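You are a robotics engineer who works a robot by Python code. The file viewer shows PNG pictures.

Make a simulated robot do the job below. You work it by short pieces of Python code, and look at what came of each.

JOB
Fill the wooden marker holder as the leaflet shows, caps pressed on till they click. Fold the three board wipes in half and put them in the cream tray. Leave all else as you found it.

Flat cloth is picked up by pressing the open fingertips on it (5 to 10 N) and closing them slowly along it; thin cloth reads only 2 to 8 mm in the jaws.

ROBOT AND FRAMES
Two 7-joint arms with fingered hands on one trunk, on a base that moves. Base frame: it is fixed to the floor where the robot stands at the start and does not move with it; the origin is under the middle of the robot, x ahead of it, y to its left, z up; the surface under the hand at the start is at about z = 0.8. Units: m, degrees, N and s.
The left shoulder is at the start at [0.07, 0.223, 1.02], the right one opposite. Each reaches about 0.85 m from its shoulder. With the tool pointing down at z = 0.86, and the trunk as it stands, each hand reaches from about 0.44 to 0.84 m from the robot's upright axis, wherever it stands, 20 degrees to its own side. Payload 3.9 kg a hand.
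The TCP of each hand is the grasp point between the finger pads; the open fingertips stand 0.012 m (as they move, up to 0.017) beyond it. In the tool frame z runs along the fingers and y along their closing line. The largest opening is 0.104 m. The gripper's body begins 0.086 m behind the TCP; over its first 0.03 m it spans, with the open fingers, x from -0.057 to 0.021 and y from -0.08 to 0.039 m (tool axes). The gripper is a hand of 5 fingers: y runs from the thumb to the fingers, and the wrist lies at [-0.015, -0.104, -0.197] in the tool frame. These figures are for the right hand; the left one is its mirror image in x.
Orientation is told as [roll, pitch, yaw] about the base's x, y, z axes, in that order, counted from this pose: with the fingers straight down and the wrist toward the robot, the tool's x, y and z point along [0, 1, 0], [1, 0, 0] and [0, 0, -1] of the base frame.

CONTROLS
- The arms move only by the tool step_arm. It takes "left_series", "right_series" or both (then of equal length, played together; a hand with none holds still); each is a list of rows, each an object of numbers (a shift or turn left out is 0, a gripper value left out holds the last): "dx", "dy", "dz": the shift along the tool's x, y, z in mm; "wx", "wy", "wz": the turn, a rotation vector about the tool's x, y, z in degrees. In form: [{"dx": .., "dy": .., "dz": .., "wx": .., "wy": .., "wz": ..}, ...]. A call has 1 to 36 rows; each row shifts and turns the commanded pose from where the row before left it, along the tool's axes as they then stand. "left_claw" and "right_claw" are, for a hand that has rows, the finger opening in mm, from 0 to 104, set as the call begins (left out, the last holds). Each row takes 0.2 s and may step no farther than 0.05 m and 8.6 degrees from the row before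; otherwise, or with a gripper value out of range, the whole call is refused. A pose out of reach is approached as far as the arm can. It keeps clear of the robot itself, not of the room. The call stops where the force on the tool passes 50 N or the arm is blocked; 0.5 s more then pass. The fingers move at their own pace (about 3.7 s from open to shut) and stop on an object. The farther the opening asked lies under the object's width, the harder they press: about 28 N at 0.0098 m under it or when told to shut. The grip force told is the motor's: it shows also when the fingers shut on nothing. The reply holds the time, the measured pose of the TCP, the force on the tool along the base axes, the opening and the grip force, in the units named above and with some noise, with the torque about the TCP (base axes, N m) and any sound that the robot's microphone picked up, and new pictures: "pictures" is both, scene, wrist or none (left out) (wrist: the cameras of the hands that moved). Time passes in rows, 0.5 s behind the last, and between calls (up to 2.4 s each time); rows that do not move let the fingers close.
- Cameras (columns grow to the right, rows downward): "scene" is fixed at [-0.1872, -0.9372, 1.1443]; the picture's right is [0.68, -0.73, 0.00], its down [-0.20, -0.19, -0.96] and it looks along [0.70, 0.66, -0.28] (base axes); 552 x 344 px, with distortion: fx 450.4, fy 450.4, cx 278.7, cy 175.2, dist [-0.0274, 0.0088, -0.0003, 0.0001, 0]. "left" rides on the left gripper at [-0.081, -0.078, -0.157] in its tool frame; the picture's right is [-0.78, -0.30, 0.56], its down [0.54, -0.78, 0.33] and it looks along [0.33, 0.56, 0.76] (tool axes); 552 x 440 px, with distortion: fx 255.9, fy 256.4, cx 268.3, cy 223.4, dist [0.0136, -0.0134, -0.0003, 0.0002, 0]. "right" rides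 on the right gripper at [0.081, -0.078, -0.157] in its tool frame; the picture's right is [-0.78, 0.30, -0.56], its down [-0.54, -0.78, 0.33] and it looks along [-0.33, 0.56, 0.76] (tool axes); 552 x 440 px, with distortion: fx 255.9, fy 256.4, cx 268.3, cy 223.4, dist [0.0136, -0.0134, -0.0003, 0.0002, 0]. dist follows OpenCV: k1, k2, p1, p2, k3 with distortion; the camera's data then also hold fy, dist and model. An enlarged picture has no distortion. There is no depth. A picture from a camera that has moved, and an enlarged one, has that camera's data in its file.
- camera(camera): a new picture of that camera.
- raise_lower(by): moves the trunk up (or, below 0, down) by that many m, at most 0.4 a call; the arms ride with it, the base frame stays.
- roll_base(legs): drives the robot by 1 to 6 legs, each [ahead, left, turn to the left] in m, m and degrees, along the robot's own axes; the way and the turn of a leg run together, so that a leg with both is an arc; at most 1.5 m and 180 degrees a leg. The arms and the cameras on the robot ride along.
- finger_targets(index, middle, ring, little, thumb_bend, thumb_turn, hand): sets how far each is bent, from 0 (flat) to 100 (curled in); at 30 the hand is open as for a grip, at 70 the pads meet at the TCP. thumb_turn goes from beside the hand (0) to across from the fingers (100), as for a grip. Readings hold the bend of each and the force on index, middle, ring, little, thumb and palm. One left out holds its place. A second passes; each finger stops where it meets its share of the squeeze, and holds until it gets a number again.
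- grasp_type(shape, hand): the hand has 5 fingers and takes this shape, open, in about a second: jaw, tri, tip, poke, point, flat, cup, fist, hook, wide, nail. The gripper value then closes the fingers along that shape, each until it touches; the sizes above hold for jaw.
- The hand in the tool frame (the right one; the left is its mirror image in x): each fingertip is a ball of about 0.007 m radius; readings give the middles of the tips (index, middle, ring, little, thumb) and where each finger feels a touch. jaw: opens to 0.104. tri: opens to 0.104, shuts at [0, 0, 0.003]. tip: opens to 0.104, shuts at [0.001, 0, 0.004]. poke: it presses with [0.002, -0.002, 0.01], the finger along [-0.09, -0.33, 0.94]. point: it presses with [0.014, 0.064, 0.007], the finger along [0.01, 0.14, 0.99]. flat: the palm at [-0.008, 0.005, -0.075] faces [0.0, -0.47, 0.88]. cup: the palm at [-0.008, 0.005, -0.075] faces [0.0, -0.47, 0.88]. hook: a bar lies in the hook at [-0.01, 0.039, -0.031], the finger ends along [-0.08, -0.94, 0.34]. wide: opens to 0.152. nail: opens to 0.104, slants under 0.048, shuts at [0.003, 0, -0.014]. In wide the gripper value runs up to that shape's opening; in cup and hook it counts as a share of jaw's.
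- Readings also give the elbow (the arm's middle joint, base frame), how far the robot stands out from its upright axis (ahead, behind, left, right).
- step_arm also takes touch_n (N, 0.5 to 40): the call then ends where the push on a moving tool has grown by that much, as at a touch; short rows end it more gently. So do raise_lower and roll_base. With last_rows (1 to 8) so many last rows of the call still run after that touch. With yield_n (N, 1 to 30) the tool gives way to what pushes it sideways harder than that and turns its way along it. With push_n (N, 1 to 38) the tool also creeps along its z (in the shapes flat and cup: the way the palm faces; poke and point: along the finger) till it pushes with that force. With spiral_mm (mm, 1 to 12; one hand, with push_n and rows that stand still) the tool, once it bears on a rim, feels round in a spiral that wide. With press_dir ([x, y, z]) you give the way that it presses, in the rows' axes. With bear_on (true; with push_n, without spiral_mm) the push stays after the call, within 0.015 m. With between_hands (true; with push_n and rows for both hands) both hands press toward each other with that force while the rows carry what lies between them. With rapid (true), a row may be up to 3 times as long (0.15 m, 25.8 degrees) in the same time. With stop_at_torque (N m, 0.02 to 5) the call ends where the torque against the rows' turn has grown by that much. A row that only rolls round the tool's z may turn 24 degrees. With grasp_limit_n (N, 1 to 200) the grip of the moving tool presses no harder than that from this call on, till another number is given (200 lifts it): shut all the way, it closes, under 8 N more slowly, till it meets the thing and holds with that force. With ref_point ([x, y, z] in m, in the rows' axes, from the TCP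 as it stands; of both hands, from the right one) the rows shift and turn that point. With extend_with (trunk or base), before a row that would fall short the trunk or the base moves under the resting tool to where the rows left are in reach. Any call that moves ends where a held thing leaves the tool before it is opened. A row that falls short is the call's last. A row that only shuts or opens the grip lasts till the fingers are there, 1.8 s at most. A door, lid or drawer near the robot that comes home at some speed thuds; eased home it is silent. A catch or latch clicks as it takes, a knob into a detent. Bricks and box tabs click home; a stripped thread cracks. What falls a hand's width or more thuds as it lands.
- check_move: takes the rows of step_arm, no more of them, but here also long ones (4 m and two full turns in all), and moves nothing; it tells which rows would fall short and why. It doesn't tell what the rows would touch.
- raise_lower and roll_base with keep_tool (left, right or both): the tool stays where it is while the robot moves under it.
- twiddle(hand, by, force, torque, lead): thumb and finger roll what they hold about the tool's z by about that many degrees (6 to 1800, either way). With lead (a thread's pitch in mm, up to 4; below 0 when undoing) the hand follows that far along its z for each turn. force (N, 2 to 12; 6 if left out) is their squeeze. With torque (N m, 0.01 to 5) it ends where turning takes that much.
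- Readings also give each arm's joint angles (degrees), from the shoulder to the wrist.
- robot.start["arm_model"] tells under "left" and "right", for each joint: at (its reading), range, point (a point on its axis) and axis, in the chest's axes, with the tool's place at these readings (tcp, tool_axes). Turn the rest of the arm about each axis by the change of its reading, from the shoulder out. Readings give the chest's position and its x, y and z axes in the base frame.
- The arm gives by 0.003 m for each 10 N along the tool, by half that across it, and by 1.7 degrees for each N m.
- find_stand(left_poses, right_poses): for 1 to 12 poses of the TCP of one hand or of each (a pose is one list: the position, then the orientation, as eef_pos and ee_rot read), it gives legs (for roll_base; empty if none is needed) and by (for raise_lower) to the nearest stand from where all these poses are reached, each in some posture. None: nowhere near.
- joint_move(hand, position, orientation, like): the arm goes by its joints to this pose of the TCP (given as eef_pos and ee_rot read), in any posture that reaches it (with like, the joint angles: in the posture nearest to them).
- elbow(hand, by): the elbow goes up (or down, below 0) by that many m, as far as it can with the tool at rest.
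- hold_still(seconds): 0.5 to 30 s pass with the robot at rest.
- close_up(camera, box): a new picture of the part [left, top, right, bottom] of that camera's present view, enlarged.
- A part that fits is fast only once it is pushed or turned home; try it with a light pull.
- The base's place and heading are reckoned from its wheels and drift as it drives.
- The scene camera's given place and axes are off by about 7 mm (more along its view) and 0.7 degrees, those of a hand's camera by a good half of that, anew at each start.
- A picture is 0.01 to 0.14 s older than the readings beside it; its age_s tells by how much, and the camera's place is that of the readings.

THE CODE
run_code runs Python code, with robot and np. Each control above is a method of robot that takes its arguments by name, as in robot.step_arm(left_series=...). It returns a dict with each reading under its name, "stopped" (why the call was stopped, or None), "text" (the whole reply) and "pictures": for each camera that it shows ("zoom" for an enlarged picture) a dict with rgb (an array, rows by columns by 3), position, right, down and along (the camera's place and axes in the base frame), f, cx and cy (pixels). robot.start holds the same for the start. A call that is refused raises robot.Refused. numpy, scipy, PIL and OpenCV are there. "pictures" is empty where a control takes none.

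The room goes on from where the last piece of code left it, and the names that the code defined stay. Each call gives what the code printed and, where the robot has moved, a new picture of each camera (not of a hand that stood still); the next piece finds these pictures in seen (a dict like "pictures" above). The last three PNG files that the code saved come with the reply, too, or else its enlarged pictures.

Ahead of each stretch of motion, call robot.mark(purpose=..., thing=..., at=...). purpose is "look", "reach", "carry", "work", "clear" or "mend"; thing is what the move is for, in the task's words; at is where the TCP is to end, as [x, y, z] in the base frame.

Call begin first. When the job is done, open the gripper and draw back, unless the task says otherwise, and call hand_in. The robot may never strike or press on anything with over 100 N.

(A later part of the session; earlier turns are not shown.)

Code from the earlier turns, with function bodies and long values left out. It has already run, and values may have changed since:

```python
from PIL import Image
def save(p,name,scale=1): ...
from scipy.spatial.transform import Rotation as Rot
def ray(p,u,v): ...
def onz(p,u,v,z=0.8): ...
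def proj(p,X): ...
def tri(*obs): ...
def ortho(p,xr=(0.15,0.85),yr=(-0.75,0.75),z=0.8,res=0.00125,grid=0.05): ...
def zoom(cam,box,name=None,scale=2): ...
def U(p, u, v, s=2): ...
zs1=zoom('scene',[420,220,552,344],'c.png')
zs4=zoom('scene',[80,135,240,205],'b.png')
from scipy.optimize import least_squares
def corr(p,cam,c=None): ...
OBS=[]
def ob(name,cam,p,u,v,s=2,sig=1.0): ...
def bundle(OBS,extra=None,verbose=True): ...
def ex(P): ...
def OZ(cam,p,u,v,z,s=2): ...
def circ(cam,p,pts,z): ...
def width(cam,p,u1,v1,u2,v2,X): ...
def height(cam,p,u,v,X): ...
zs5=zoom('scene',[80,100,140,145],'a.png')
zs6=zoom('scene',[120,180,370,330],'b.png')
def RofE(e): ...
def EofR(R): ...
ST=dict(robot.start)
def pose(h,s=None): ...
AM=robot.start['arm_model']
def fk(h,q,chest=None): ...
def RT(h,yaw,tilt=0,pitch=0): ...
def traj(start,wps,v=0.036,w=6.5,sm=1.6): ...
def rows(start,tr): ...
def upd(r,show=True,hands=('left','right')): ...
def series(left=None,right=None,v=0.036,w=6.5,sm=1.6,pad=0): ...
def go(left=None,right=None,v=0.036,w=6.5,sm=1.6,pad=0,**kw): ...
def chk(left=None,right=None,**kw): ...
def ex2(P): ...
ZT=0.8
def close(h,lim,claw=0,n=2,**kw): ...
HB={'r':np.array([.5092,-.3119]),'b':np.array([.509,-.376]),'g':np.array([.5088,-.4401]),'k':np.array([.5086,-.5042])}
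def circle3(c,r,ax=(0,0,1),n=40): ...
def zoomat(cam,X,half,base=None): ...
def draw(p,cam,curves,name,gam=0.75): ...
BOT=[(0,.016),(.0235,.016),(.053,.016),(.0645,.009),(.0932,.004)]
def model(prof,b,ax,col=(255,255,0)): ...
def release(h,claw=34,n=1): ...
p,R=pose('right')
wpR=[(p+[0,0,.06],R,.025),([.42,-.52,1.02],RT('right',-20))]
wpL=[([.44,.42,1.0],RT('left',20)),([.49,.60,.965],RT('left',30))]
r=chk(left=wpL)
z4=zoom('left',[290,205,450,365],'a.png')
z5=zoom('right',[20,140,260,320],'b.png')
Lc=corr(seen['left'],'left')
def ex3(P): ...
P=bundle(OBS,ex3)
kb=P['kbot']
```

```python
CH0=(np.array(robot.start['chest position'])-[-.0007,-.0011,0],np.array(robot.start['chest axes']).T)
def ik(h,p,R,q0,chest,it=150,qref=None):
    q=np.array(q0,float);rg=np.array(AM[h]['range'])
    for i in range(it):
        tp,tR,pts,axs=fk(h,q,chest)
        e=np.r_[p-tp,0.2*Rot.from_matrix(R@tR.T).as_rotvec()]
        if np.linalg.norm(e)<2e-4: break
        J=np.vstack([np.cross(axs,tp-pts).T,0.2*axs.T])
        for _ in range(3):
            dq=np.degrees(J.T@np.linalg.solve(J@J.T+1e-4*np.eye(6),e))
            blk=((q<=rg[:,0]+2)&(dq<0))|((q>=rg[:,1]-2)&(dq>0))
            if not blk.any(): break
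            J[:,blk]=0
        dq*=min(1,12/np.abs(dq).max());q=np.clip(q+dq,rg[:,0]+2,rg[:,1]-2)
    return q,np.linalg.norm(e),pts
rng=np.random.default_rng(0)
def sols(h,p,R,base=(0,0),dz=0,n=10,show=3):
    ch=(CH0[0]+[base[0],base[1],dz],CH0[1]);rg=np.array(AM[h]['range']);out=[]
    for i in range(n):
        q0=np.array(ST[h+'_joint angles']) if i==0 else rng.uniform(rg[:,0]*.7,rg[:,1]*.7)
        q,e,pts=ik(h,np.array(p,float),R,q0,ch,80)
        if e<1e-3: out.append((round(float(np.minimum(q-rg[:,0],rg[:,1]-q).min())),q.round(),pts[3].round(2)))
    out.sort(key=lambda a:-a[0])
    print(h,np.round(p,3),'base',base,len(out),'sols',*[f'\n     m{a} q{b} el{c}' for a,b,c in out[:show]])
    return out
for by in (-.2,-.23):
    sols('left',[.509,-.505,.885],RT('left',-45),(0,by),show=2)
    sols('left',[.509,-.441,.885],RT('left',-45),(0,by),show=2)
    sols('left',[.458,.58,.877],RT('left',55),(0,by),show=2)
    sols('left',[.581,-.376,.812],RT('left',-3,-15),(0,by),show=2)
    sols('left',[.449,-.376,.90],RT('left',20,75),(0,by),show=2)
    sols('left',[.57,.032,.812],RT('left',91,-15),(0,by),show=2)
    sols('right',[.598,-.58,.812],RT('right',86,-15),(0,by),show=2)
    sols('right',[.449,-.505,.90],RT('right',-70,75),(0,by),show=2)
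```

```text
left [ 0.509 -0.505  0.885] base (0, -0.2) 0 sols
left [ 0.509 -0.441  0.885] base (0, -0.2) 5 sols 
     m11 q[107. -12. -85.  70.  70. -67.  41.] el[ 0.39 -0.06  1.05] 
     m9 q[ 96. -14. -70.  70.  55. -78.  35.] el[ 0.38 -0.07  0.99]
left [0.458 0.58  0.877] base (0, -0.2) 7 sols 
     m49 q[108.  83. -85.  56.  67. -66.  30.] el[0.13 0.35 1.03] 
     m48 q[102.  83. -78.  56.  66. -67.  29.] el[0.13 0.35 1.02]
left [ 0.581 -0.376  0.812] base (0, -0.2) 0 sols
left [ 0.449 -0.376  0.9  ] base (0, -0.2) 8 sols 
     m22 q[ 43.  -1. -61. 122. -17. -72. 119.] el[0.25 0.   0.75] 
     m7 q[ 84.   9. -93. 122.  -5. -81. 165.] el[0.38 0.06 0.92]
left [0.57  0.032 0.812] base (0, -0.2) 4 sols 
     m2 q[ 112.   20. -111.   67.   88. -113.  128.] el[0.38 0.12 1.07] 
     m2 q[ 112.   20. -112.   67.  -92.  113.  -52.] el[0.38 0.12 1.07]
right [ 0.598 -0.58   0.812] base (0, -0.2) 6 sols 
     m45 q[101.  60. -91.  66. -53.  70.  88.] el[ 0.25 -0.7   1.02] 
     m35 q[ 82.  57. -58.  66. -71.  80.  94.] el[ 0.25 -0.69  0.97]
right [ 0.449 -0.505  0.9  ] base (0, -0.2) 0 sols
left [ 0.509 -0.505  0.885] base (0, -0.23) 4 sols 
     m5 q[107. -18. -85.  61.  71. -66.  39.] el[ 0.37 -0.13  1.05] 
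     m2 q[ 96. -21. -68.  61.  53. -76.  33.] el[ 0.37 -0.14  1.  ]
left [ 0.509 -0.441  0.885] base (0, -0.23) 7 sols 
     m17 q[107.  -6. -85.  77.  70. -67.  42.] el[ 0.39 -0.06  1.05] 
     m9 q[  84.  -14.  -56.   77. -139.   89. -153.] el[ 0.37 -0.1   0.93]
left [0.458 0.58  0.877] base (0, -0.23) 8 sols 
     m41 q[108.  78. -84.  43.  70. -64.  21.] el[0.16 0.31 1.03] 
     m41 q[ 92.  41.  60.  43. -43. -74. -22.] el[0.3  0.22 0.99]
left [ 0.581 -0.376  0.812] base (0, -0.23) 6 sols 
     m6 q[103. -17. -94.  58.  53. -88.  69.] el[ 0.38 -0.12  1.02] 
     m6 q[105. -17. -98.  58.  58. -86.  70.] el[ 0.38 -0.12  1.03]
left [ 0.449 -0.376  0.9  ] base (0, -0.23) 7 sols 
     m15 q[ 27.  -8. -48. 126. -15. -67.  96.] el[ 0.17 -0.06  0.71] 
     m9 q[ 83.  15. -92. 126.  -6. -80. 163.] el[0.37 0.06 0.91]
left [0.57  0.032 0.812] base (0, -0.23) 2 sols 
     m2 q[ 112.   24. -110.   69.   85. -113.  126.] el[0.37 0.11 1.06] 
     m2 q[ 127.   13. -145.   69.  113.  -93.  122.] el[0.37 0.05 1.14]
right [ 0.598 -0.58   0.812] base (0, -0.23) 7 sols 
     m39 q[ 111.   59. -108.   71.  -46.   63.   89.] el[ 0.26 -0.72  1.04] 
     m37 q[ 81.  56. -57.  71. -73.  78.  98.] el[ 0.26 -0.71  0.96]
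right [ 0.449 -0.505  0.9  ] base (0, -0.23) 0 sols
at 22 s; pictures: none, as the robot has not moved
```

```python
print('far leg foot',[OZ('scene',zs6,u,v,0) for u,v in [(135,603),(155,618),(187,605)]])
q=corr(zs1,'scene')
for u,v in [(548,380),(525,580),(692,180),(655,440),(726,150),(695,400),(653,213),(643,288)]:
    o,r_=ray(*U(q,u,v));print((u,v),'x=.635',o+r_*(.635-o[0])/r_[0],'x=.68',o+r_*(.68-o[0])/r_[0])
def chks(h,wps,shift):
    st=pose(h);tr=[(np.array(w[0])-np.array(shift),w[1]) for w in wps]
    r=robot.check_move(**{h+'_series':rows(st,tr)});print(h,shift,r['text'].split('fingertips')[0]);return r
for by in (-.24,-.26):
    chks('left',[([.45,.3,1.0],RT('left',10)),([.47,-.1,1.0],RT('left',-25)),([.509,-.441,.93],RT('left',-45)),([.509,-.441,.884],RT('left',-45)),([.509,-.505,.93],RT('left',-45)),([.509,-.505,.884],RT('left',-45))],[0,by,0])
    chks('left',[([.458,.58,.93],RT('left',55)),([.458,.58,.877],RT('left',55))],[0,by,0])
```

```text
far leg foot [array([0.6699, 0.6399, 0.    ]), array([0.6697, 0.6035, 0.    ]), array([0.7031, 0.5994, 0.    ])]
(548, 380) x=.635 [ 0.635  -0.6515  0.6679] x=.68 [ 0.68   -0.6362  0.6418]
(525, 580) x=.635 [ 0.635  -0.6526  0.5851] x=.68 [ 0.68   -0.6373  0.5544]
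(692, 180) x=.635 [ 0.635  -0.6898  0.7601] x=.68 [ 0.68   -0.6766  0.739 ]
(655, 440) x=.635 [ 0.635  -0.6901  0.6601] x=.68 [ 0.68   -0.6769  0.6335]
(726, 150) x=.635 [ 0.635  -0.699   0.7743] x=.68 [ 0.68   -0.6863  0.754 ]
(695, 400) x=.635 [ 0.635  -0.701   0.6805] x=.68 [ 0.68   -0.6884  0.6551]
(653, 213) x=.635 [ 0.635  -0.6789  0.7439] x=.68 [ 0.68   -0.6651  0.722 ]
(643, 288) x=.635 [ 0.635  -0.6791  0.7153] x=.68 [ 0.68   -0.6653  0.6918]
left [0, -0.24, 0] every row is in reach
left 
left [0, -0.24, 0] every row is in reach
left 
left [0, -0.26, 0] every row is in reach
left 
left [0, -0.26, 0] left hand would fall short: row 1 (row 1: the arm is stretched; short by 0.005 m and 0.0 degrees; another posture of the arm reaches the last pose; with extend_with the robot looks for a place from which the rows are in reach)
left
at 22 s; pictures: scene
```

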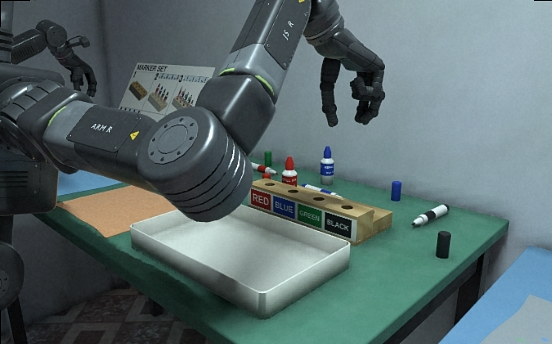

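```python
zh=zoom('scene',[285,0,415,135])
p,R=pose('right')
cur=[]
for z in np.arange(0.02,-.16,-.02): cur.append((np.array([p+R@[-.009,y,z] for y in(-.08,.08)]),(255,255,0) if abs(z)>1e-6 else (255,0,0)))
for y in np.arange(-.08,.081,.02): cur.append((np.array([p+R@[-.009,y,z] for z in(-.14,.02)]),(255,255,0) if abs(y)>1e-6 else (255,0,0)))
for t in ST['right_fingertips']: cur.append((np.array([p+R@np.array(t)]),(0,255,0)))
draw(zh,'scene',cur,'a.png',.55)
```

```text
at 22 s; pictures: a.png
```

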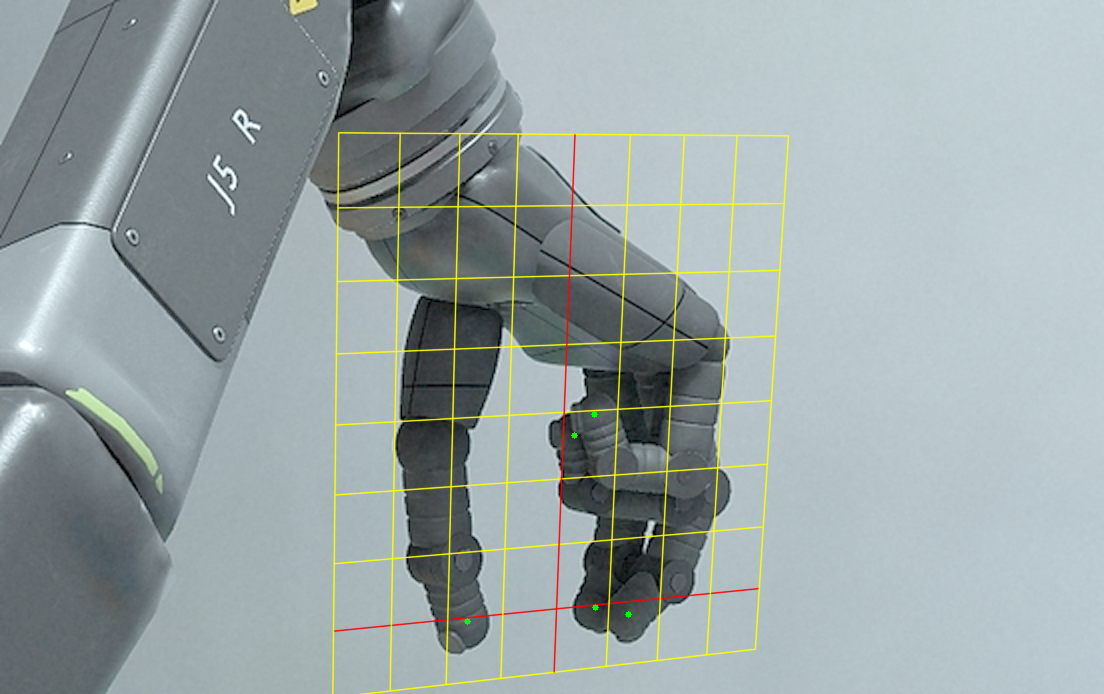

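```python
HB={'r':np.array([.5091,-.3126]),'b':np.array([.5089,-.3767]),'g':np.array([.5088,-.4408]),'k':np.array([.5087,-.5047])}
HM={'r':np.array([.4486,-.3123]),'b':np.array([.4486,-.3765]),'g':np.array([.4486,-.4406]),'k':np.array([.4484,-.5046])}
Rb=RT('right',-55,10);pb=np.array([.6693,-.2914,.873])-Rb@[0,0,.0037]
Rgn=RT('left',30);pg=np.array([.5415,.5642,.877])
wpR=[([.62,-.32,.96],RT('right',-50,8)),(pb+[0,0,.045],Rb,.025),(pb,Rb,.016)]
wpL=[(pg+[0,0,.045],Rgn,.016),(pg,Rgn,.012)]
r=chk(left=wpL,right=wpR)
if 'every row is in reach' in r:
    robot.mark(purpose="reach",thing="blue and green refill bottles",at=pb.tolist())
    go(left=wpL,right=wpR,left_claw=34,right_claw=34)
```

```text
rows 16
every row is in reach
left fingertips at the last pose, as now bent (base frame): [[0.57, 0.57, 0.874], [0.561, 0.585, 0.874], [0.523, 0.582, 0.934], [0.517, 0.591, 0.94], [0.518, 0.55, 0.875]]
right fingertips at the last pose, as now bent (base frame): [[0.691, -0.309, 0.875], [0.678, -0.319, 0.872], [0.637, -0.306, 0.927], [0.626, -0.311, 0.932], [0.653, -0.269, 0.875]]
t 26.6 stopped: None base [-0.0007, -0.0011, 0.0] chest [0.0314, 0.0012, 1.0308]
  left [0.5421, 0.5646, 0.8782] [0.3, -0.2, 30.1] F [0.1, 0.1, -0.3] T [-0.01, -0.02, 0.0] w 0.0351 g 0.1 ff [0.0, 0.0, 0.1, 0.1, 0.0, 0.0] 
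     q [104.8, 80.2, -83.8, 87.8, 66.6, -69.9, 40.0] el [0.143, 0.543, 1.029]
  right [0.669, -0.2915, 0.8774] [10.1, 0.2, -55.0] F [0.5, -0.7, 0.2] T [0.09, 0.09, 0.03] w 0.0339 g 0.0 ff [0.1, 0.0, 0.0, 0.1, 0.0, 0.1] 
     q [-50.1, 145.4, 52.4, 82.4, 76.6, -70.4, 107.4] el [0.32, -0.396, 1.144]
  extra {"left joints allow a turn about the tool's z of": [90.0, -120.0], "right joints allow a turn about the tool's z of": [20.0, -140.0]}
at 27 s; pictures: scene, right, left
```

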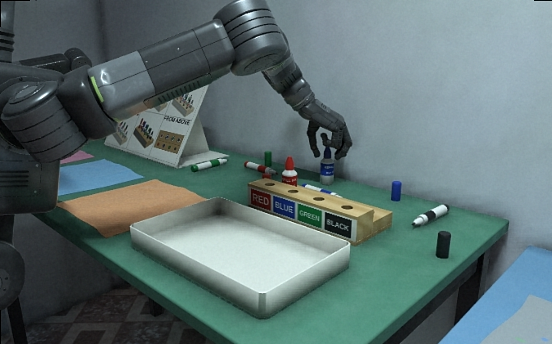

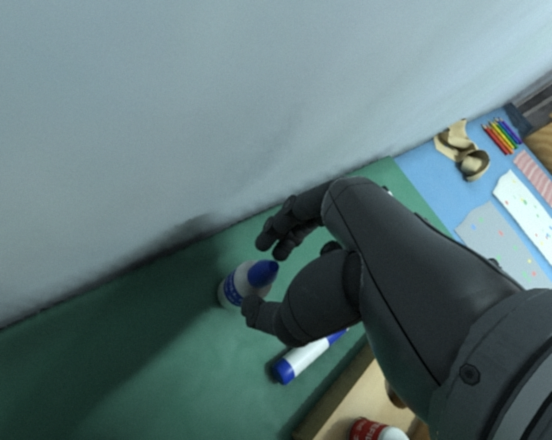

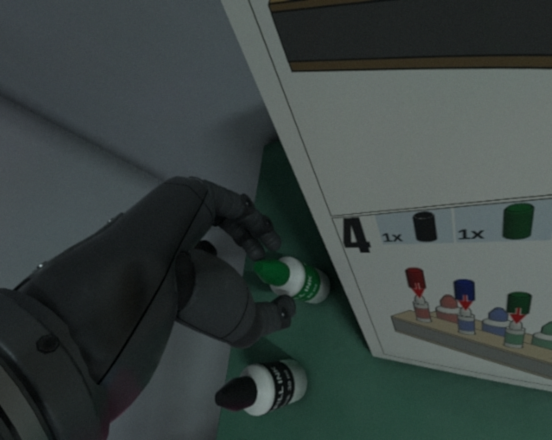

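```python
r=upd(robot.step_arm(left_series=[dict(dx=0.0)],right_series=[dict(dx=0.0)],left_claw=0,right_claw=0,grasp_limit_n=12))
pr,Rr_=pose('right');pl,Rl_=pose('left')
def inhand(h,b,ax):
    p,R=pose(h);return R.T@(np.array(b)-p),R.T@np.array(ax,float)
IHr=inhand('right',[.6693,-.2914,.8],[0,0,1]);IHl=inhand('left',[.5415,.5642,.8],[0,0,1]);print(IHr,IHl)
if r['right_gripper_force']>6 and r['left_gripper_force']>6 and r['right_gripper_width']>.007 and r['left_gripper_width']>.007:
    Rp=RT('right',-30,10);tp=np.array([*HB['b'],.836])-Rp@IHr[0]
    wpR=[(pr+[-.003,0,.05],Rr_,.022),([.56,-.372,.935],Rp),(tp+[0,0,.02],Rp,.025),(tp,Rp,.018)]
    wpL=[(pl+[0,0,.115],Rl_,.025),([.46,.53,1.0],RT('left',25)),([.42,.30,1.0],RT('left',10))]
    r=chk(left=wpL,right=wpR)
    robot.mark(purpose="carry",thing="blue refill bottle (green one lifted too)",at=(tp-[0,0,.028]).tolist())
    go(left=wpL,right=wpR)
    p,R=pose('right');bb=p+R@IHr[0]
    cur=model(BOT,bb,R@IHr[1])+[(circle3([*HB['b'],.8292],.0175),(0,255,255))]
    za=zoomat('right',bb+[0,0,.025],60);draw(za,'right',cur,'a.png')
    zb=zoomat('scene',bb+[0,0,.04],46);draw(zb,'scene',cur,'b.png')
```

```text
t 28.5 stopped: None base [-0.0007, -0.0011, 0.0] chest [0.0315, 0.0013, 1.0308]
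  left [0.5421, 0.5647, 0.878] [0.3, -0.2, 30.1] F [-0.1, 0.0, -0.2] T [0.01, -0.02, 0.0] w 0.0129 g 10.0 ff [3.9, 2.2, 0.0, 0.1, 6.7, 0.0] 
     q [104.8, 80.2, -83.9, 87.8, 66.6, -69.8, 40.0] el [0.143, 0.543, 1.029]
  right [0.6688, -0.2918, 0.8779] [10.1, 0.2, -55.0] F [0.5, -0.3, 0.4] T [0.08, 0.09, 0.02] w 0.0093 g 9.6 ff [5.7, 2.5, 0.0, 0.0, 8.7, 0.0] 
     q [-50.0, 145.4, 52.4, 82.4, 76.6, -70.4, 107.4] el [0.32, -0.396, 1.144]
  extra {'left_mean force': [-0.01, 0.13, -0.14], 'left_touch': [[-0.0065, 0.008, 0.0038], [0.0066, 0.0076, 0.003], None, None, [0.0, -0.0091, 0.0035]], 'right_mean force': [0.5, -0.58, 0.52], 'right_touch': [[0.0069, 0.0055, 0.004], [-0.0058, 0.0058, 0.0037], None, None, [-0.0011, -0.0097, 0.003]], "left joints allow a turn about the tool's z of": [90.0, -120.0], "right joints allow a turn about the tool's z of": [20.0, -140.0]}
(array([-0.013 ,  0.0002,  0.0768]), array([ 0.1754, -0.0035, -0.9845])) (array([-0.0005, -0.001 ,  0.078 ]), array([ 0.0052,  0.0035, -1.    ]))
rows 16
every row is in reach
left fingertips at the last pose, as now bent (base frame): [[0.433, 0.293, 0.997], [0.43, 0.311, 0.997], [0.408, 0.324, 1.061], [0.406, 0.335, 1.067], [0.406, 0.298, 0.999]]
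right fingertips at the last pose, as now bent (base frame): [[0.522, -0.372, 0.911], [0.513, -0.389, 0.909], [0.485, -0.404, 0.97], [0.478, -0.414, 0.974], [0.494, -0.37, 0.911]]
t 33.0 stopped: None base [-0.0007, -0.0011, 0.0] chest [0.0302, -0.0002, 1.0311]
  left [0.4188, 0.2989, 1.0017] [-0.3, 0.0, 9.7] F [0.1, 0.2, -0.5] T [-0.03, 0.0, -0.02] w 0.0129 g 12.2 ff [6.0, 4.0, 0.0, 0.1, 9.8, 0.0] 
     q [121.4, 73.3, -71.8, 128.7, 84.1, -99.0, 62.1] el [0.172, 0.531, 1.067]
  right [0.5082, -0.3773, 0.9139] [9.8, 0.1, -29.9] F [0.1, -0.3, -0.1] T [0.04, 0.05, 0.03] w 0.0084 g 12.0 ff [9.4, 3.6, 0.0, 0.0, 10.7, 0.1] 
     q [-28.6, 104.7, 49.7, 116.9, 71.6, -71.1, 75.7] el [0.142, -0.536, 1.09]
  extra {'left_touch': [[-0.0071, 0.0082, 0.004], [0.0048, 0.0088, 0.0024], None, None, [-0.0005, -0.0092, 0.002]], 'right_touch': [[0.0061, 0.0059, 0.004], [-0.0062, 0.0062, 0.0035], None, None, [-0.0014, -0.011, 0.0027]], "left joints allow a turn about the tool's z of": [210.0, -130.0], "right joints allow a turn about the tool's z of": [130.0, -210.0]}
at 33 s; pictures: scene, right, left, a.png, b.png
```

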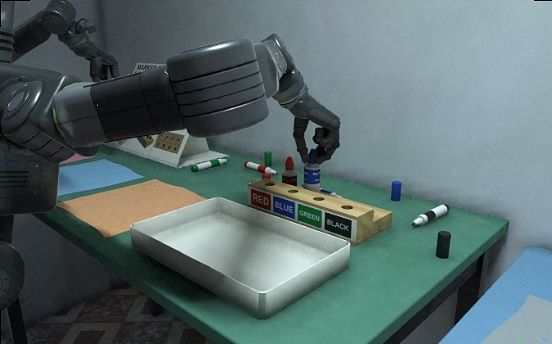

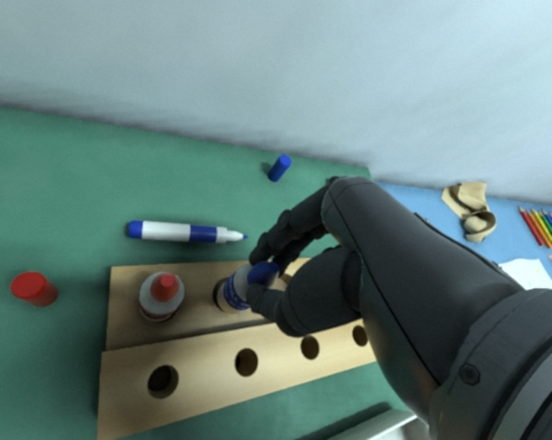

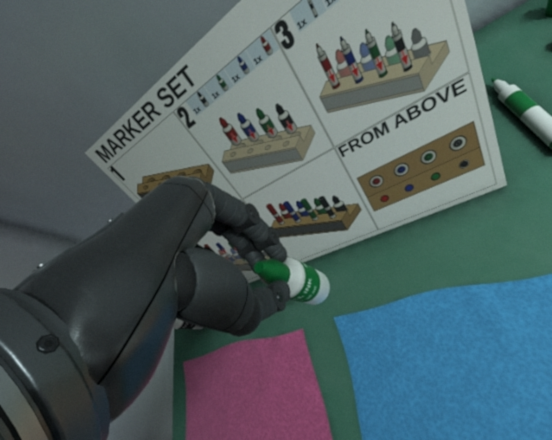

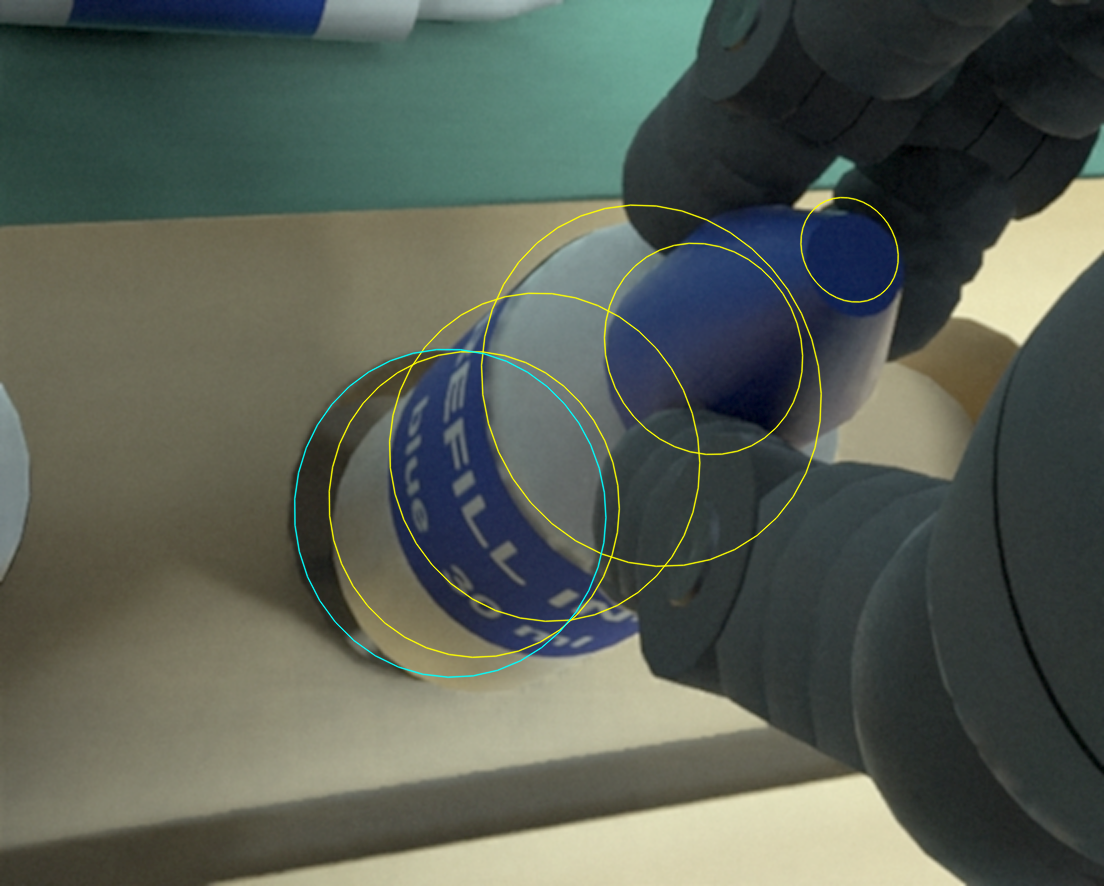

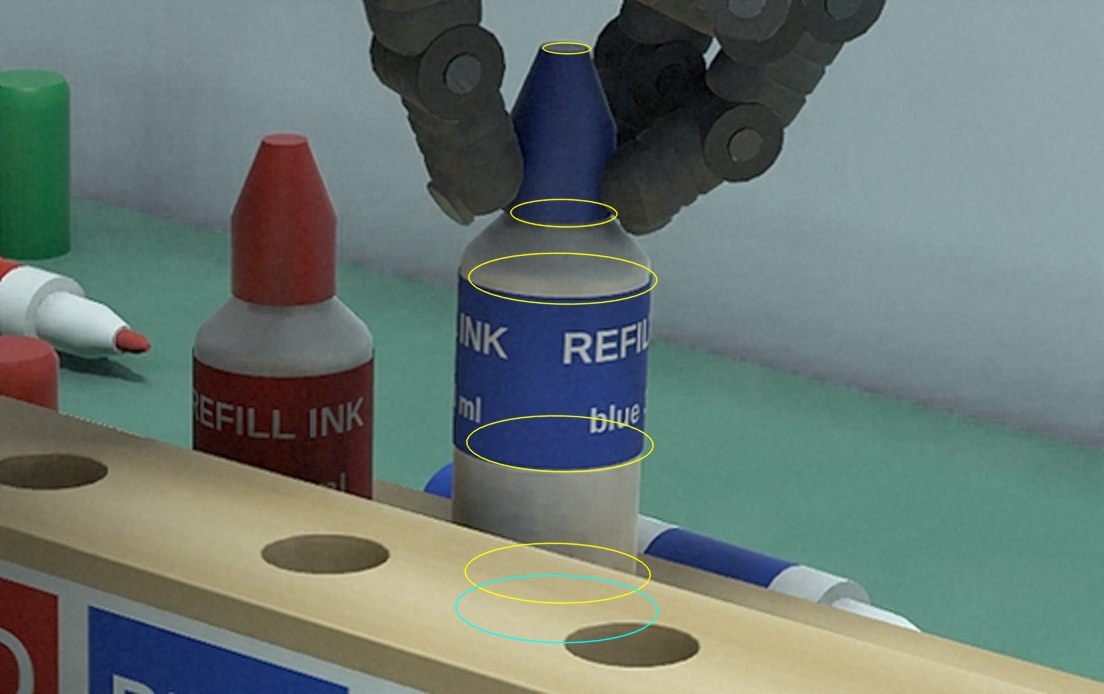

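```python
def fit(obs,b0,ax0,pri=(.02,.5),zpri=None):
    b0=np.array(b0,float);ax0=np.array(ax0,float)/np.linalg.norm(ax0)
    e1=np.cross(ax0,[1,0,0] if abs(ax0[0])<.9 else [0,1,0]);e1/=np.linalg.norm(e1);e2=np.cross(ax0,e1)
    RR=[]
    for o in obs:
        q=corr(o[2],o[1]) if o[1] else o[2]
        RR.append([ray(*U(q,u,v)) for u,v in o[-1]])
    def un(x):
        a=ax0+x[3]*e1+x[4]*e2;return b0+x[:3],a/np.linalg.norm(a)
    def res(x):
        b,a=un(x);r=[]
        for o,rs in zip(obs,RR):
            for O,D in rs:
                if o[0]=='sil':
                    n=np.cross(D,a);n/=np.linalg.norm(n);r.append(abs((O-b)@n)-o[3])
                elif o[0]=='cir':
                    c=b+a*o[3];C=circle3(c,o[4],a,360)-O
                    t=((c-O)@a)/(D@a);sg=np.sign(np.linalg.norm(O+t*D-c)-o[4])
                    r.append(sg*np.linalg.norm(np.cross(C,D),axis=1).min())
                elif o[0]=='pt':
                    c=b+a*o[3];d=np.cross(c-O,D);r+=list(d)
        r=np.array(r)/.0003
        ex=[*(x[:3]/pri[0]),*(x[3:]/pri[1])]
        if zpri: ex.append((x[:3]@ax0)/zpri)
        return np.r_[r,ex]
    s=least_squares(res,np.zeros(5),x_scale=[.001,.001,.001,.01,.01],diff_step=None,loss='soft_l1')
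    b,a=un(s.x);print('fit base',b,'axis',a,'tilt',round(np.degrees(np.arccos(abs(a[2]))),1),'res(mm)',np.round(s.fun[:-5-(1 if zpri else 0)]*.3,1));return b,a
b,a=fit([('pt','right',za,.0932,[(852,263)]),('pt','scene',zb,.0932,[(567,46)]),
  ('sil','scene',zb,.0162,[(458,300),(653,300),(452,510),(638,510)]),
  ('sil','right',za,.0162,[(440,355),(600,650)]),
  ('cir','right',za,.001,.016,[(335,520),(350,600),(420,677),(490,692)])],bb,R@IHr[1])
draw(za,'right',model(BOT,b,a)+[(circle3([*HB['b'],.8292],.0175),(0,255,255))],'a.png')
```

```text
fit base [ 0.5048 -0.3769  0.8364] axis [0.0316 0.0001 0.9995] tilt 1.8 res(mm) [ 0.4  0.3 -0.1  0.  -0.2 -0.4  0.2  0.5 -0.1 -0.4  0.3  0.  -0.2 -0.2  0.1  0.1]
at 33 s; pictures: a.png
```

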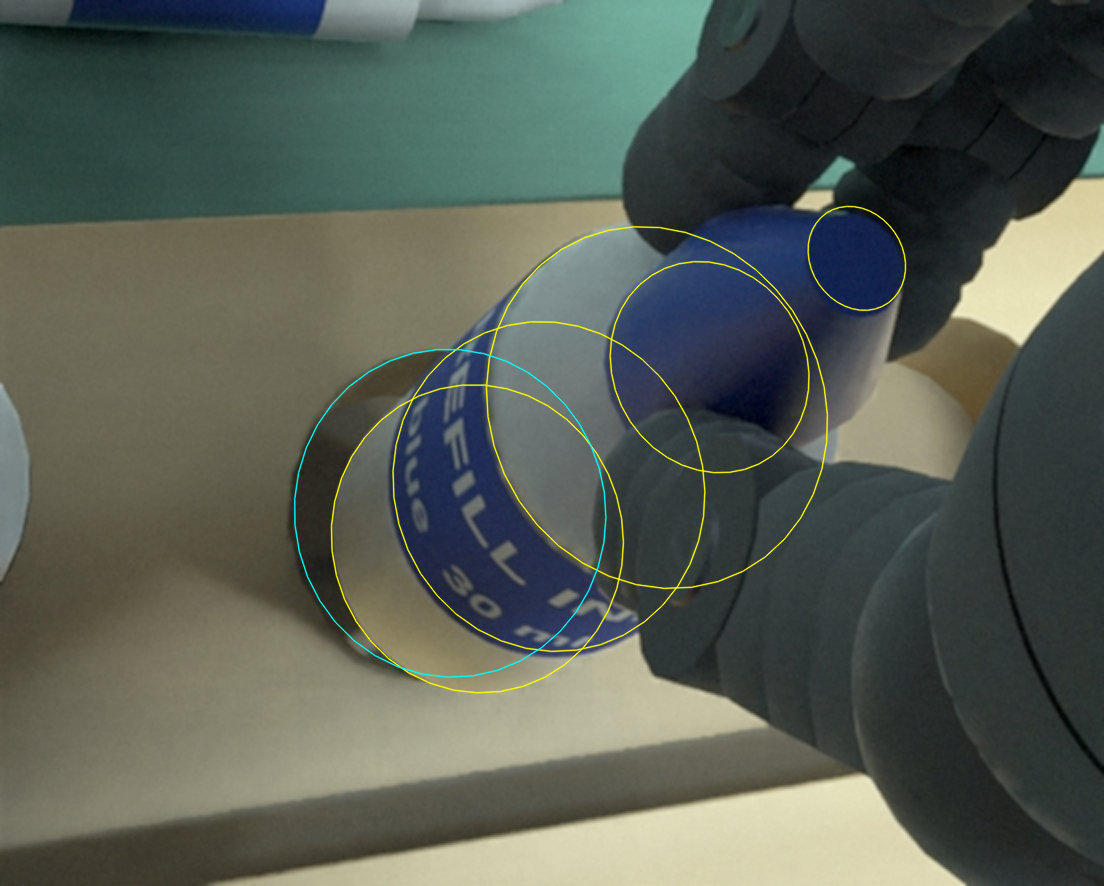

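```python
def align(h,b,a,bt,at=(0,0,1)):
    """tool pose that brings held point b / axis a to bt / at"""
    p,R=pose(h);at=np.array(at,float);c=np.cross(a,at);ang=np.arctan2(np.linalg.norm(c),a@at)
    D=Rot.from_rotvec(c/max(np.linalg.norm(c),1e-9)*ang).as_matrix()
    return np.array(bt)+D@(p-b),D@R
t1=align('right',b,a,[*(HB['b']+[-.0003,.0002]),.834]);t2=(t1[0]-[0,0,.029],t1[1])
r=go(right=[(*t1,.003),(*t2,.006)],sm=1,touch_n=4)
print('bottom z',b[2]+pose('right')[0][2]-p[2])
```

```text
t 35.3 stopped: stopped in row 7 (right hand): the force on the tool changed by as much as was asked; the commanded pose now lies on the row's line, as far along as the tool got base [-0.0007, -0.0011, 0.0] chest [0.03, -0.0001, 1.0311]
  right [0.5099, -0.377, 0.8861] [10.9, -1.4, -30.0] F [0.3, -0.3, 1.2] T [0.05, 0.09, 0.03] w 0.0081 g 12.1 ff [10.6, 3.6, 0.0, 0.0, 11.5, 0.0] 
     q [-31.0, 103.2, 47.2, 119.0, 65.7, -67.0, 79.3] el [0.139, -0.539, 1.08]
  extra {'left_touch': [[-0.0069, 0.0079, 0.0038], [0.0052, 0.0083, 0.0032], None, None, [-0.0004, -0.0089, 0.0035]], 'right_touch': [[0.0069, 0.0047, 0.0039], [-0.005, 0.0056, 0.0041], None, None, [0.0008, -0.0112, 0.003]], "right joints allow a turn about the tool's z of": [130.0, -220.0], 'stopped in row 7 (right hand)': "the force on the tool changed by as much as was asked; the commanded pose now lies on the row's line, as far along as the tool got"}
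bottom z 0.8085978799064254
at 35 s; pictures: scene, right
```

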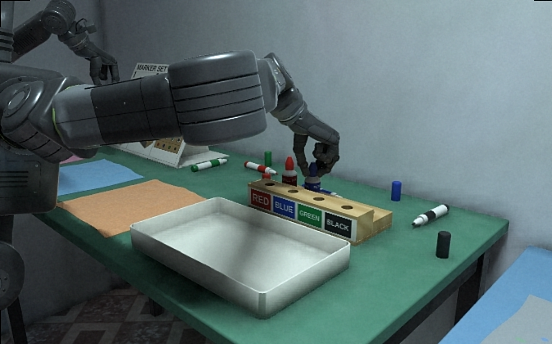

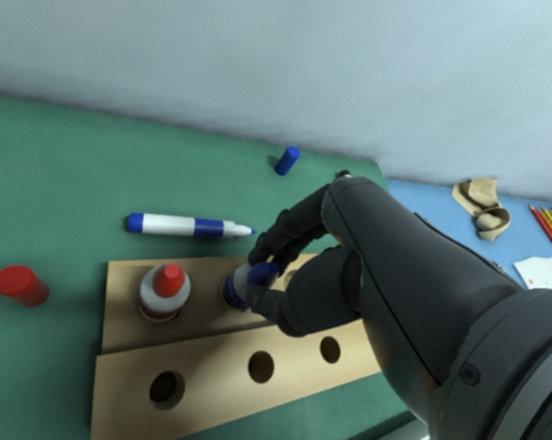

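```python
robot.mark(purpose="clear",thing="blue refill bottle",at=[.55,-.50,1.0])
release('right',32)
p,R=pose('right')
wpR=[(p+[0,0,.06],R,.025),([.55,-.50,1.0],RT('right',80))]
r=chk(right=wpR)
if 'every row is in reach' in r:
    go(right=wpR,w=7.5)
    robot.mark(purpose="carry",thing="green refill bottle",at=[*HB['g'],.885])
    r=upd(robot.roll_base(legs=[[0,-.24,0]]));print(r['stands out'])
```

```text
t 36.9 stopped: None base [-0.0007, -0.0011, 0.0] chest [0.0301, -0.0002, 1.0311]
  right [0.51, -0.3767, 0.8857] [10.8, -1.4, -29.9] F [0.1, -0.4, 0.8] T [0.07, 0.07, 0.04] w 0.0327 g 0.1 ff [0.0, 0.0, 0.0, 0.1, 0.0, 0.0] 
     q [-31.0, 103.2, 47.2, 119.0, 65.6, -66.9, 79.4] el [0.139, -0.539, 1.08]
  extra {'left_mean force': [-0.07, -0.07, -0.67], 'left_touch': [[-0.0061, 0.0082, 0.0039], [0.0059, 0.0083, 0.0031], None, None, [-0.0006, -0.0081, 0.0027]], 'right_mean force': [0.2, -0.36, 0.99], "right joints allow a turn about the tool's z of": [130.0, -220.0]}
rows 21
every row is in reach
right fingertips at the last pose, as now bent (base frame): [[0.546, -0.475, 0.996], [0.562, -0.479, 0.996], [0.572, -0.511, 1.056], [0.584, -0.514, 1.063], [0.545, -0.524, 0.997]]
t 41.2 stopped: None base [-0.0007, -0.0011, 0.0] chest [0.0312, -0.0002, 1.0305]
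  right [0.5489, -0.4987, 0.9997] [0.0, 0.0, 78.4] F [0.1, -0.4, 0.0] T [0.08, 0.02, 0.02] w 0.0327 g 0.1 ff [0.0, 0.0, 0.1, 0.1, 0.1, 0.0] 
     q [-55.3, 138.8, 63.6, 9.5, 141.5, -115.3, -98.8] el [0.31, -0.425, 1.116]
  extra {'left_touch': [[-0.0073, 0.007, 0.0041], [0.0057, 0.0086, 0.0038], None, None, [-0.0008, -0.0091, 0.0027]], "right joints allow a turn about the tool's z of": [0.0, 0.0]}
t 43.5 stopped: None base [0.0002, -0.2375, 0.2] chest [0.0305, -0.2417, 1.0305]
  left [0.4173, 0.0583, 1.0018] [-0.2, 0.0, 9.8] F [-0.3, -0.1, -0.4] T [0.01, -0.04, 0.0] w 0.0108 g 11.8 ff [7.9, 4.3, 0.1, 0.1, 10.3, 0.1] 
     q [121.5, 73.3, -71.6, 128.8, 84.3, -99.2, 62.1] el [0.17, 0.291, 1.067]
  right [0.5493, -0.7393, 0.999] [0.0, 0.1, 78.4] F [0.2, -0.4, 0.2] T [0.06, 0.03, 0.02] w 0.0327 g 0.1 ff [0.1, 0.0, 0.1, 0.0, 0.0, 0.0] 
     q [-55.2, 138.8, 63.6, 9.6, 141.5, -115.2, -98.7] el [0.31, -0.666, 1.116]
  extra {'left_touch': [[-0.0059, 0.0085, 0.0039], [0.0063, 0.008, 0.004], None, None, [-0.0003, -0.0093, 0.0033]]}
[0.62, 0.43, 0.6, 0.67]
at 44 s; pictures: scene, right, left
```

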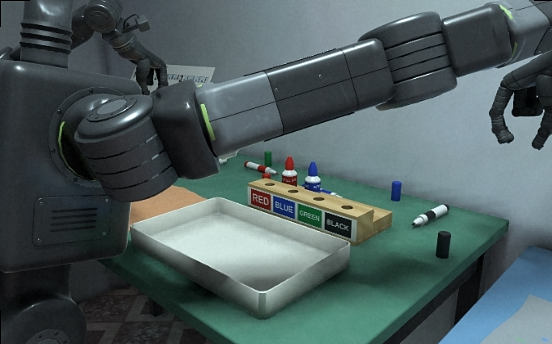

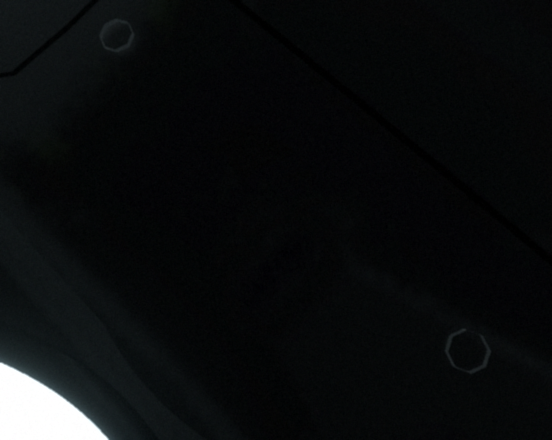

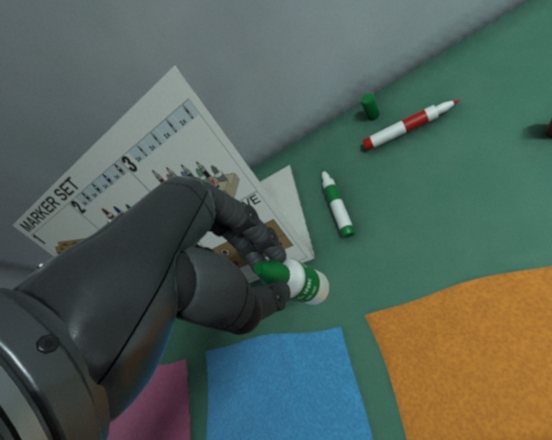

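```python
ODO={0:np.zeros(5)} # per stand: dx,dy,dyaw(deg), pivot x,y
STAND=0
def new_stand():
    global STAND
    b=ST['robot x, y, heading'];o=ODO[STAND].copy()
    Ro,to=odoT(o);piv=np.array([b[0],b[1],0]);d=Ro@piv+to-piv
    STAND+=1;ODO[STAND]=np.array([d[0],d[1],o[2],b[0],b[1]])
def odoT(o):
    Ro=Rot.from_euler('z',o[2],degrees=True).as_matrix();piv=np.array([o[3],o[4],0]);return Ro,piv-Ro@piv+[o[0],o[1],0]
_corr0=corr
def corr(p,cam,c=None,o=None):
    q=_corr0(p,cam,c)
    if cam!='scene':
        Ro,to=odoT(ODO[p.get('stand',0)] if o is None else o)
        q['position']=Ro@q['position']+to
        for k in('right','down','along'): q[k]=Ro@q[k]
    return q
def pose(h,s=None):
    s=ST if s is None else s;Ro,to=odoT(ODO[STAND])
    return Ro@np.array(s[h+'_eef_pos'],float)+to,Ro@RofE(s[h+'_ee_rot'])
def zoom(cam,box,name=None,scale=2):
    p=robot.close_up(camera=cam,box=[int(b) for b in box])['pictures']['zoom'];p['stand']=STAND
    if name: save(p,name,scale)
    return p
def snap(cam):
    p=robot.camera(camera=cam)['pictures'][cam];p['stand']=STAND;return p
def zoomat(cam,X,half):
    p=snap(cam)
    u,v=proj(corr(p,cam),X)[0];H,W=p['rgb'].shape[:2];hv=half*H/W
    u=min(max(u,half),W-half);v=min(max(v,hv),H-hv)
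    return zoom(cam,[u-half,v-hv,u+half,v+hv])
def reloc(obs,pri=(.005,.005,.5)):
    o0=ODO[STAND].copy()
    def res(x):
        o=o0.copy();o[:3]+=x;r=[]
        for cam,p,X,u,v in obs:
            _,a,b=U(p,u,v);r+=list(proj(corr(p,cam,o=o),X)[0]-[a,b])
        return np.r_[r,x/np.array(pri)]
    s=least_squares(res,np.zeros(3),x_scale=[.001,.001,.1],loss='soft_l1');ODO[STAND][:3]+=s.x
    print('odo',ODO[STAND],'step',s.x,'res px',np.round(s.fun[:-3],1))
new_stand()
z6=zoom('left',[270,70,490,270],'a.png')
z7=zoom('left',[235,215,375,335])
p,R=pose('left');bb=p+R@IHl[0]
draw(z7,'left',model(BOT,bb,R@IHl[1]),'b.png')
print({n:proj(corr(z6,'left'),P[n])[0]*2+.5 for n in ('gtip','rtip','gcap','lfFR','lfBR')})
```

```text
{'gtip': array([303.4273, 433.5332]), 'rtip': array([912.0469, 126.6478]), 'gcap': array([503.8092, 120.434 ]), 'lfFR': array([266.4986, 823.5647]), 'lfBR': array([155.2155, 415.9673])}
at 44 s; pictures: a.png, b.png
```

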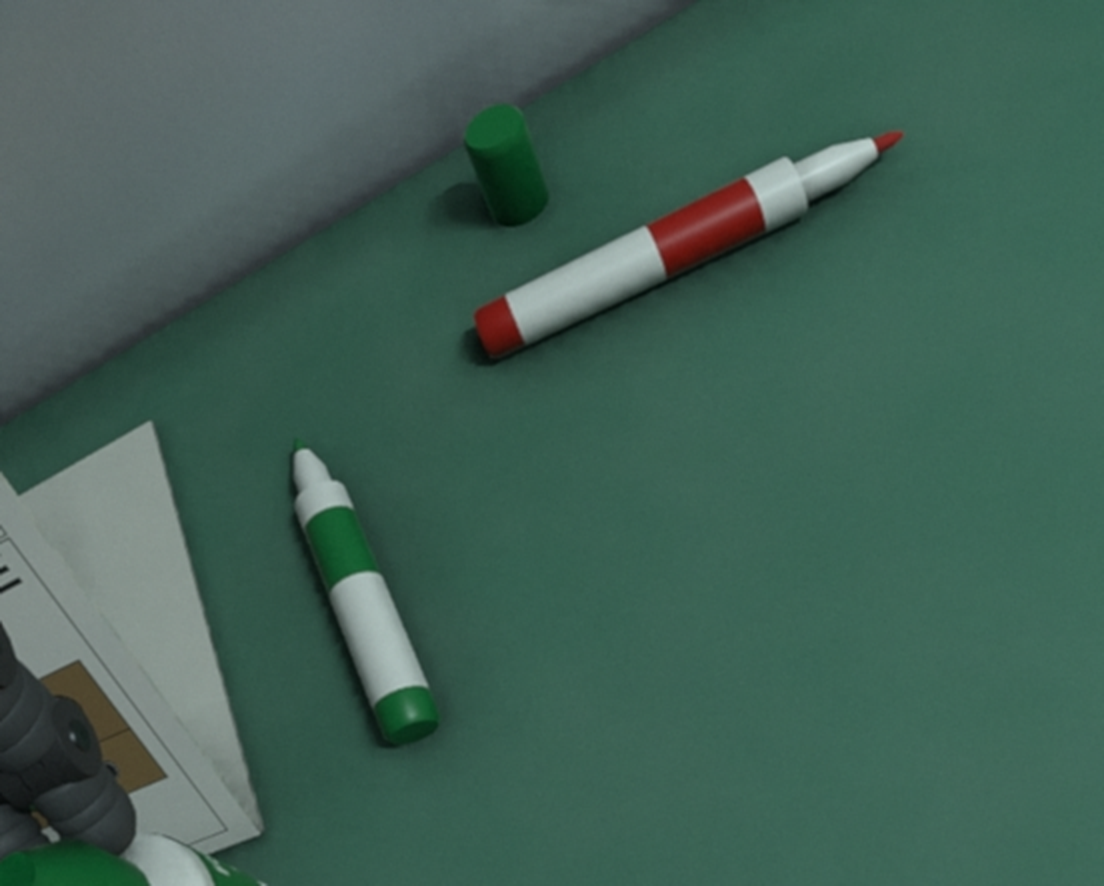

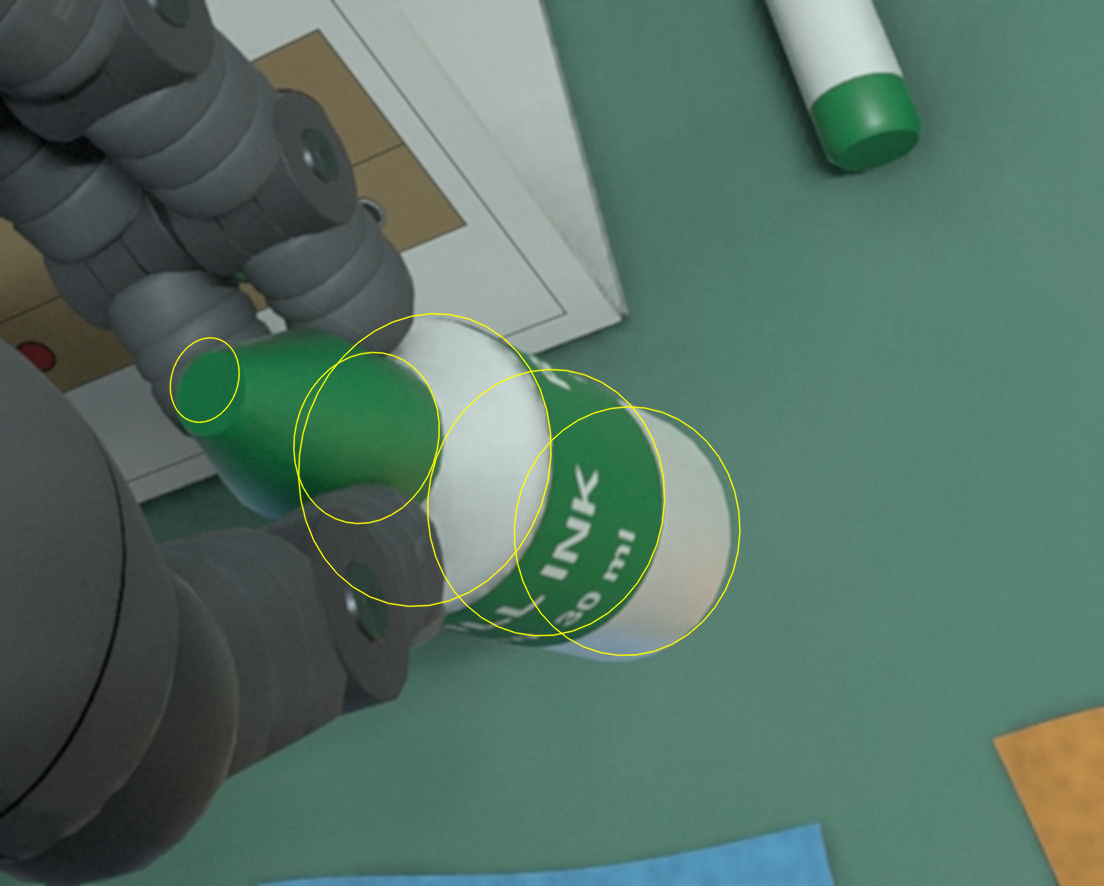

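```python
reloc([('left',z6,P['gtip'],298,439),('left',z6,P['rtip'],903,135),('left',z6,P['gcap'],494,126),('left',z6,P['lfFR'],263,830),('left',z6,P['lfBR'],152,421)])
p,R=pose('left');bb=p+R@IHl[0]
b,a=fit([('pt','left',z7,.0932,[(211,393)]),('cir','left',z7,.001,.016,[(680,425),(731,530),(700,625),(625,660)]),('cir','left',z7,.0235,.016,[(664,495),(620,610),(545,646)])],bb,R@IHl[1],zpri=.001)
IHl=inhand('left',b,a);print(IHl)
print('green tail',OZ('left',z6,412,731,.809),'red tail',OZ('left',z6,484,335,.809))
Rp=RT('left',-42);tp=np.array([*HB['g'],.837])-Rp@IHl[0]
wpL=[([.47,-.2,1.005],RT('left',-20)),([.505,-.435,1.005],Rp),(tp+[0,0,.04],Rp,.028),(tp,Rp,.02)]
r=chk(left=wpL)
if 'every row is in reach' in r:
    go(left=wpL,v=.04)
    p,R=pose('left');bb=p+R@IHl[0]
    cur=model(BOT,bb,R@IHl[1])+[(circle3([*HB[k],.8292],.0175),(0,255,255)) for k in 'gk']+[(circle3([*HM[k],.8544],.0105),(0,255,255)) for k in 'gkb']
    za=zoomat('left',bb+[0,0,.01],100);draw(za,'left',cur,'a.png')
    zb=zoomat('scene',bb+[0,0,.04],46);draw(zb,'scene',cur,'b.png')
```

```text
odo [ 0.0003 -0.0004 -0.2027  0.0002 -0.2375] step [ 0.0003 -0.0004 -0.2027] res px [-0.   0.2  0.1 -1.   1.3  0.5 -0.5 -0.2 -0.9  0.4]
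fit base [0.4171 0.0559 0.9239] axis [-0.0096 -0.0027  1.    ] tilt 0.6 res(mm) [-0.  -0.1 -0.1  0.3 -0.4  0.1 -0.1 -0.1 -0.1  0.3]
(array([ 0.0001, -0.0016,  0.0779]), array([-0.0045, -0.0099, -0.9999]))
green tail [0.5034 0.0297 0.809 ] red tail [ 0.6336 -0.0408  0.809 ]
rows 20
every row is in reach
left fingertips at the last pose, as now bent (base frame): [[0.513, -0.452, 0.911], [0.525, -0.439, 0.912], [0.524, -0.416, 0.981], [0.531, -0.407, 0.986], [0.499, -0.429, 0.912]]
t 48.2 stopped: None base [0.0002, -0.2374, 0.2] chest [0.0317, -0.2433, 1.0302]
  left [0.5105, -0.4373, 0.9149] [-0.1, -0.1, -41.6] F [-0.1, -0.2, -0.7] T [0.01, -0.02, 0.02] w 0.0108 g 11.6 ff [8.0, 4.3, 0.0, 0.0, 10.2, 0.0] 
     q [115.4, -3.3, -89.6, 79.7, 77.1, -64.7, 47.2] el [0.384, -0.056, 1.099]
  extra {'left_touch': [[-0.0063, 0.0083, 0.0027], [0.0061, 0.0082, 0.0042], None, None, [0.0002, -0.0093, 0.0029]], "left joints allow a turn about the tool's z of": [80.0, -50.0]}
at 48 s; pictures: scene, left, a.png, b.png
```

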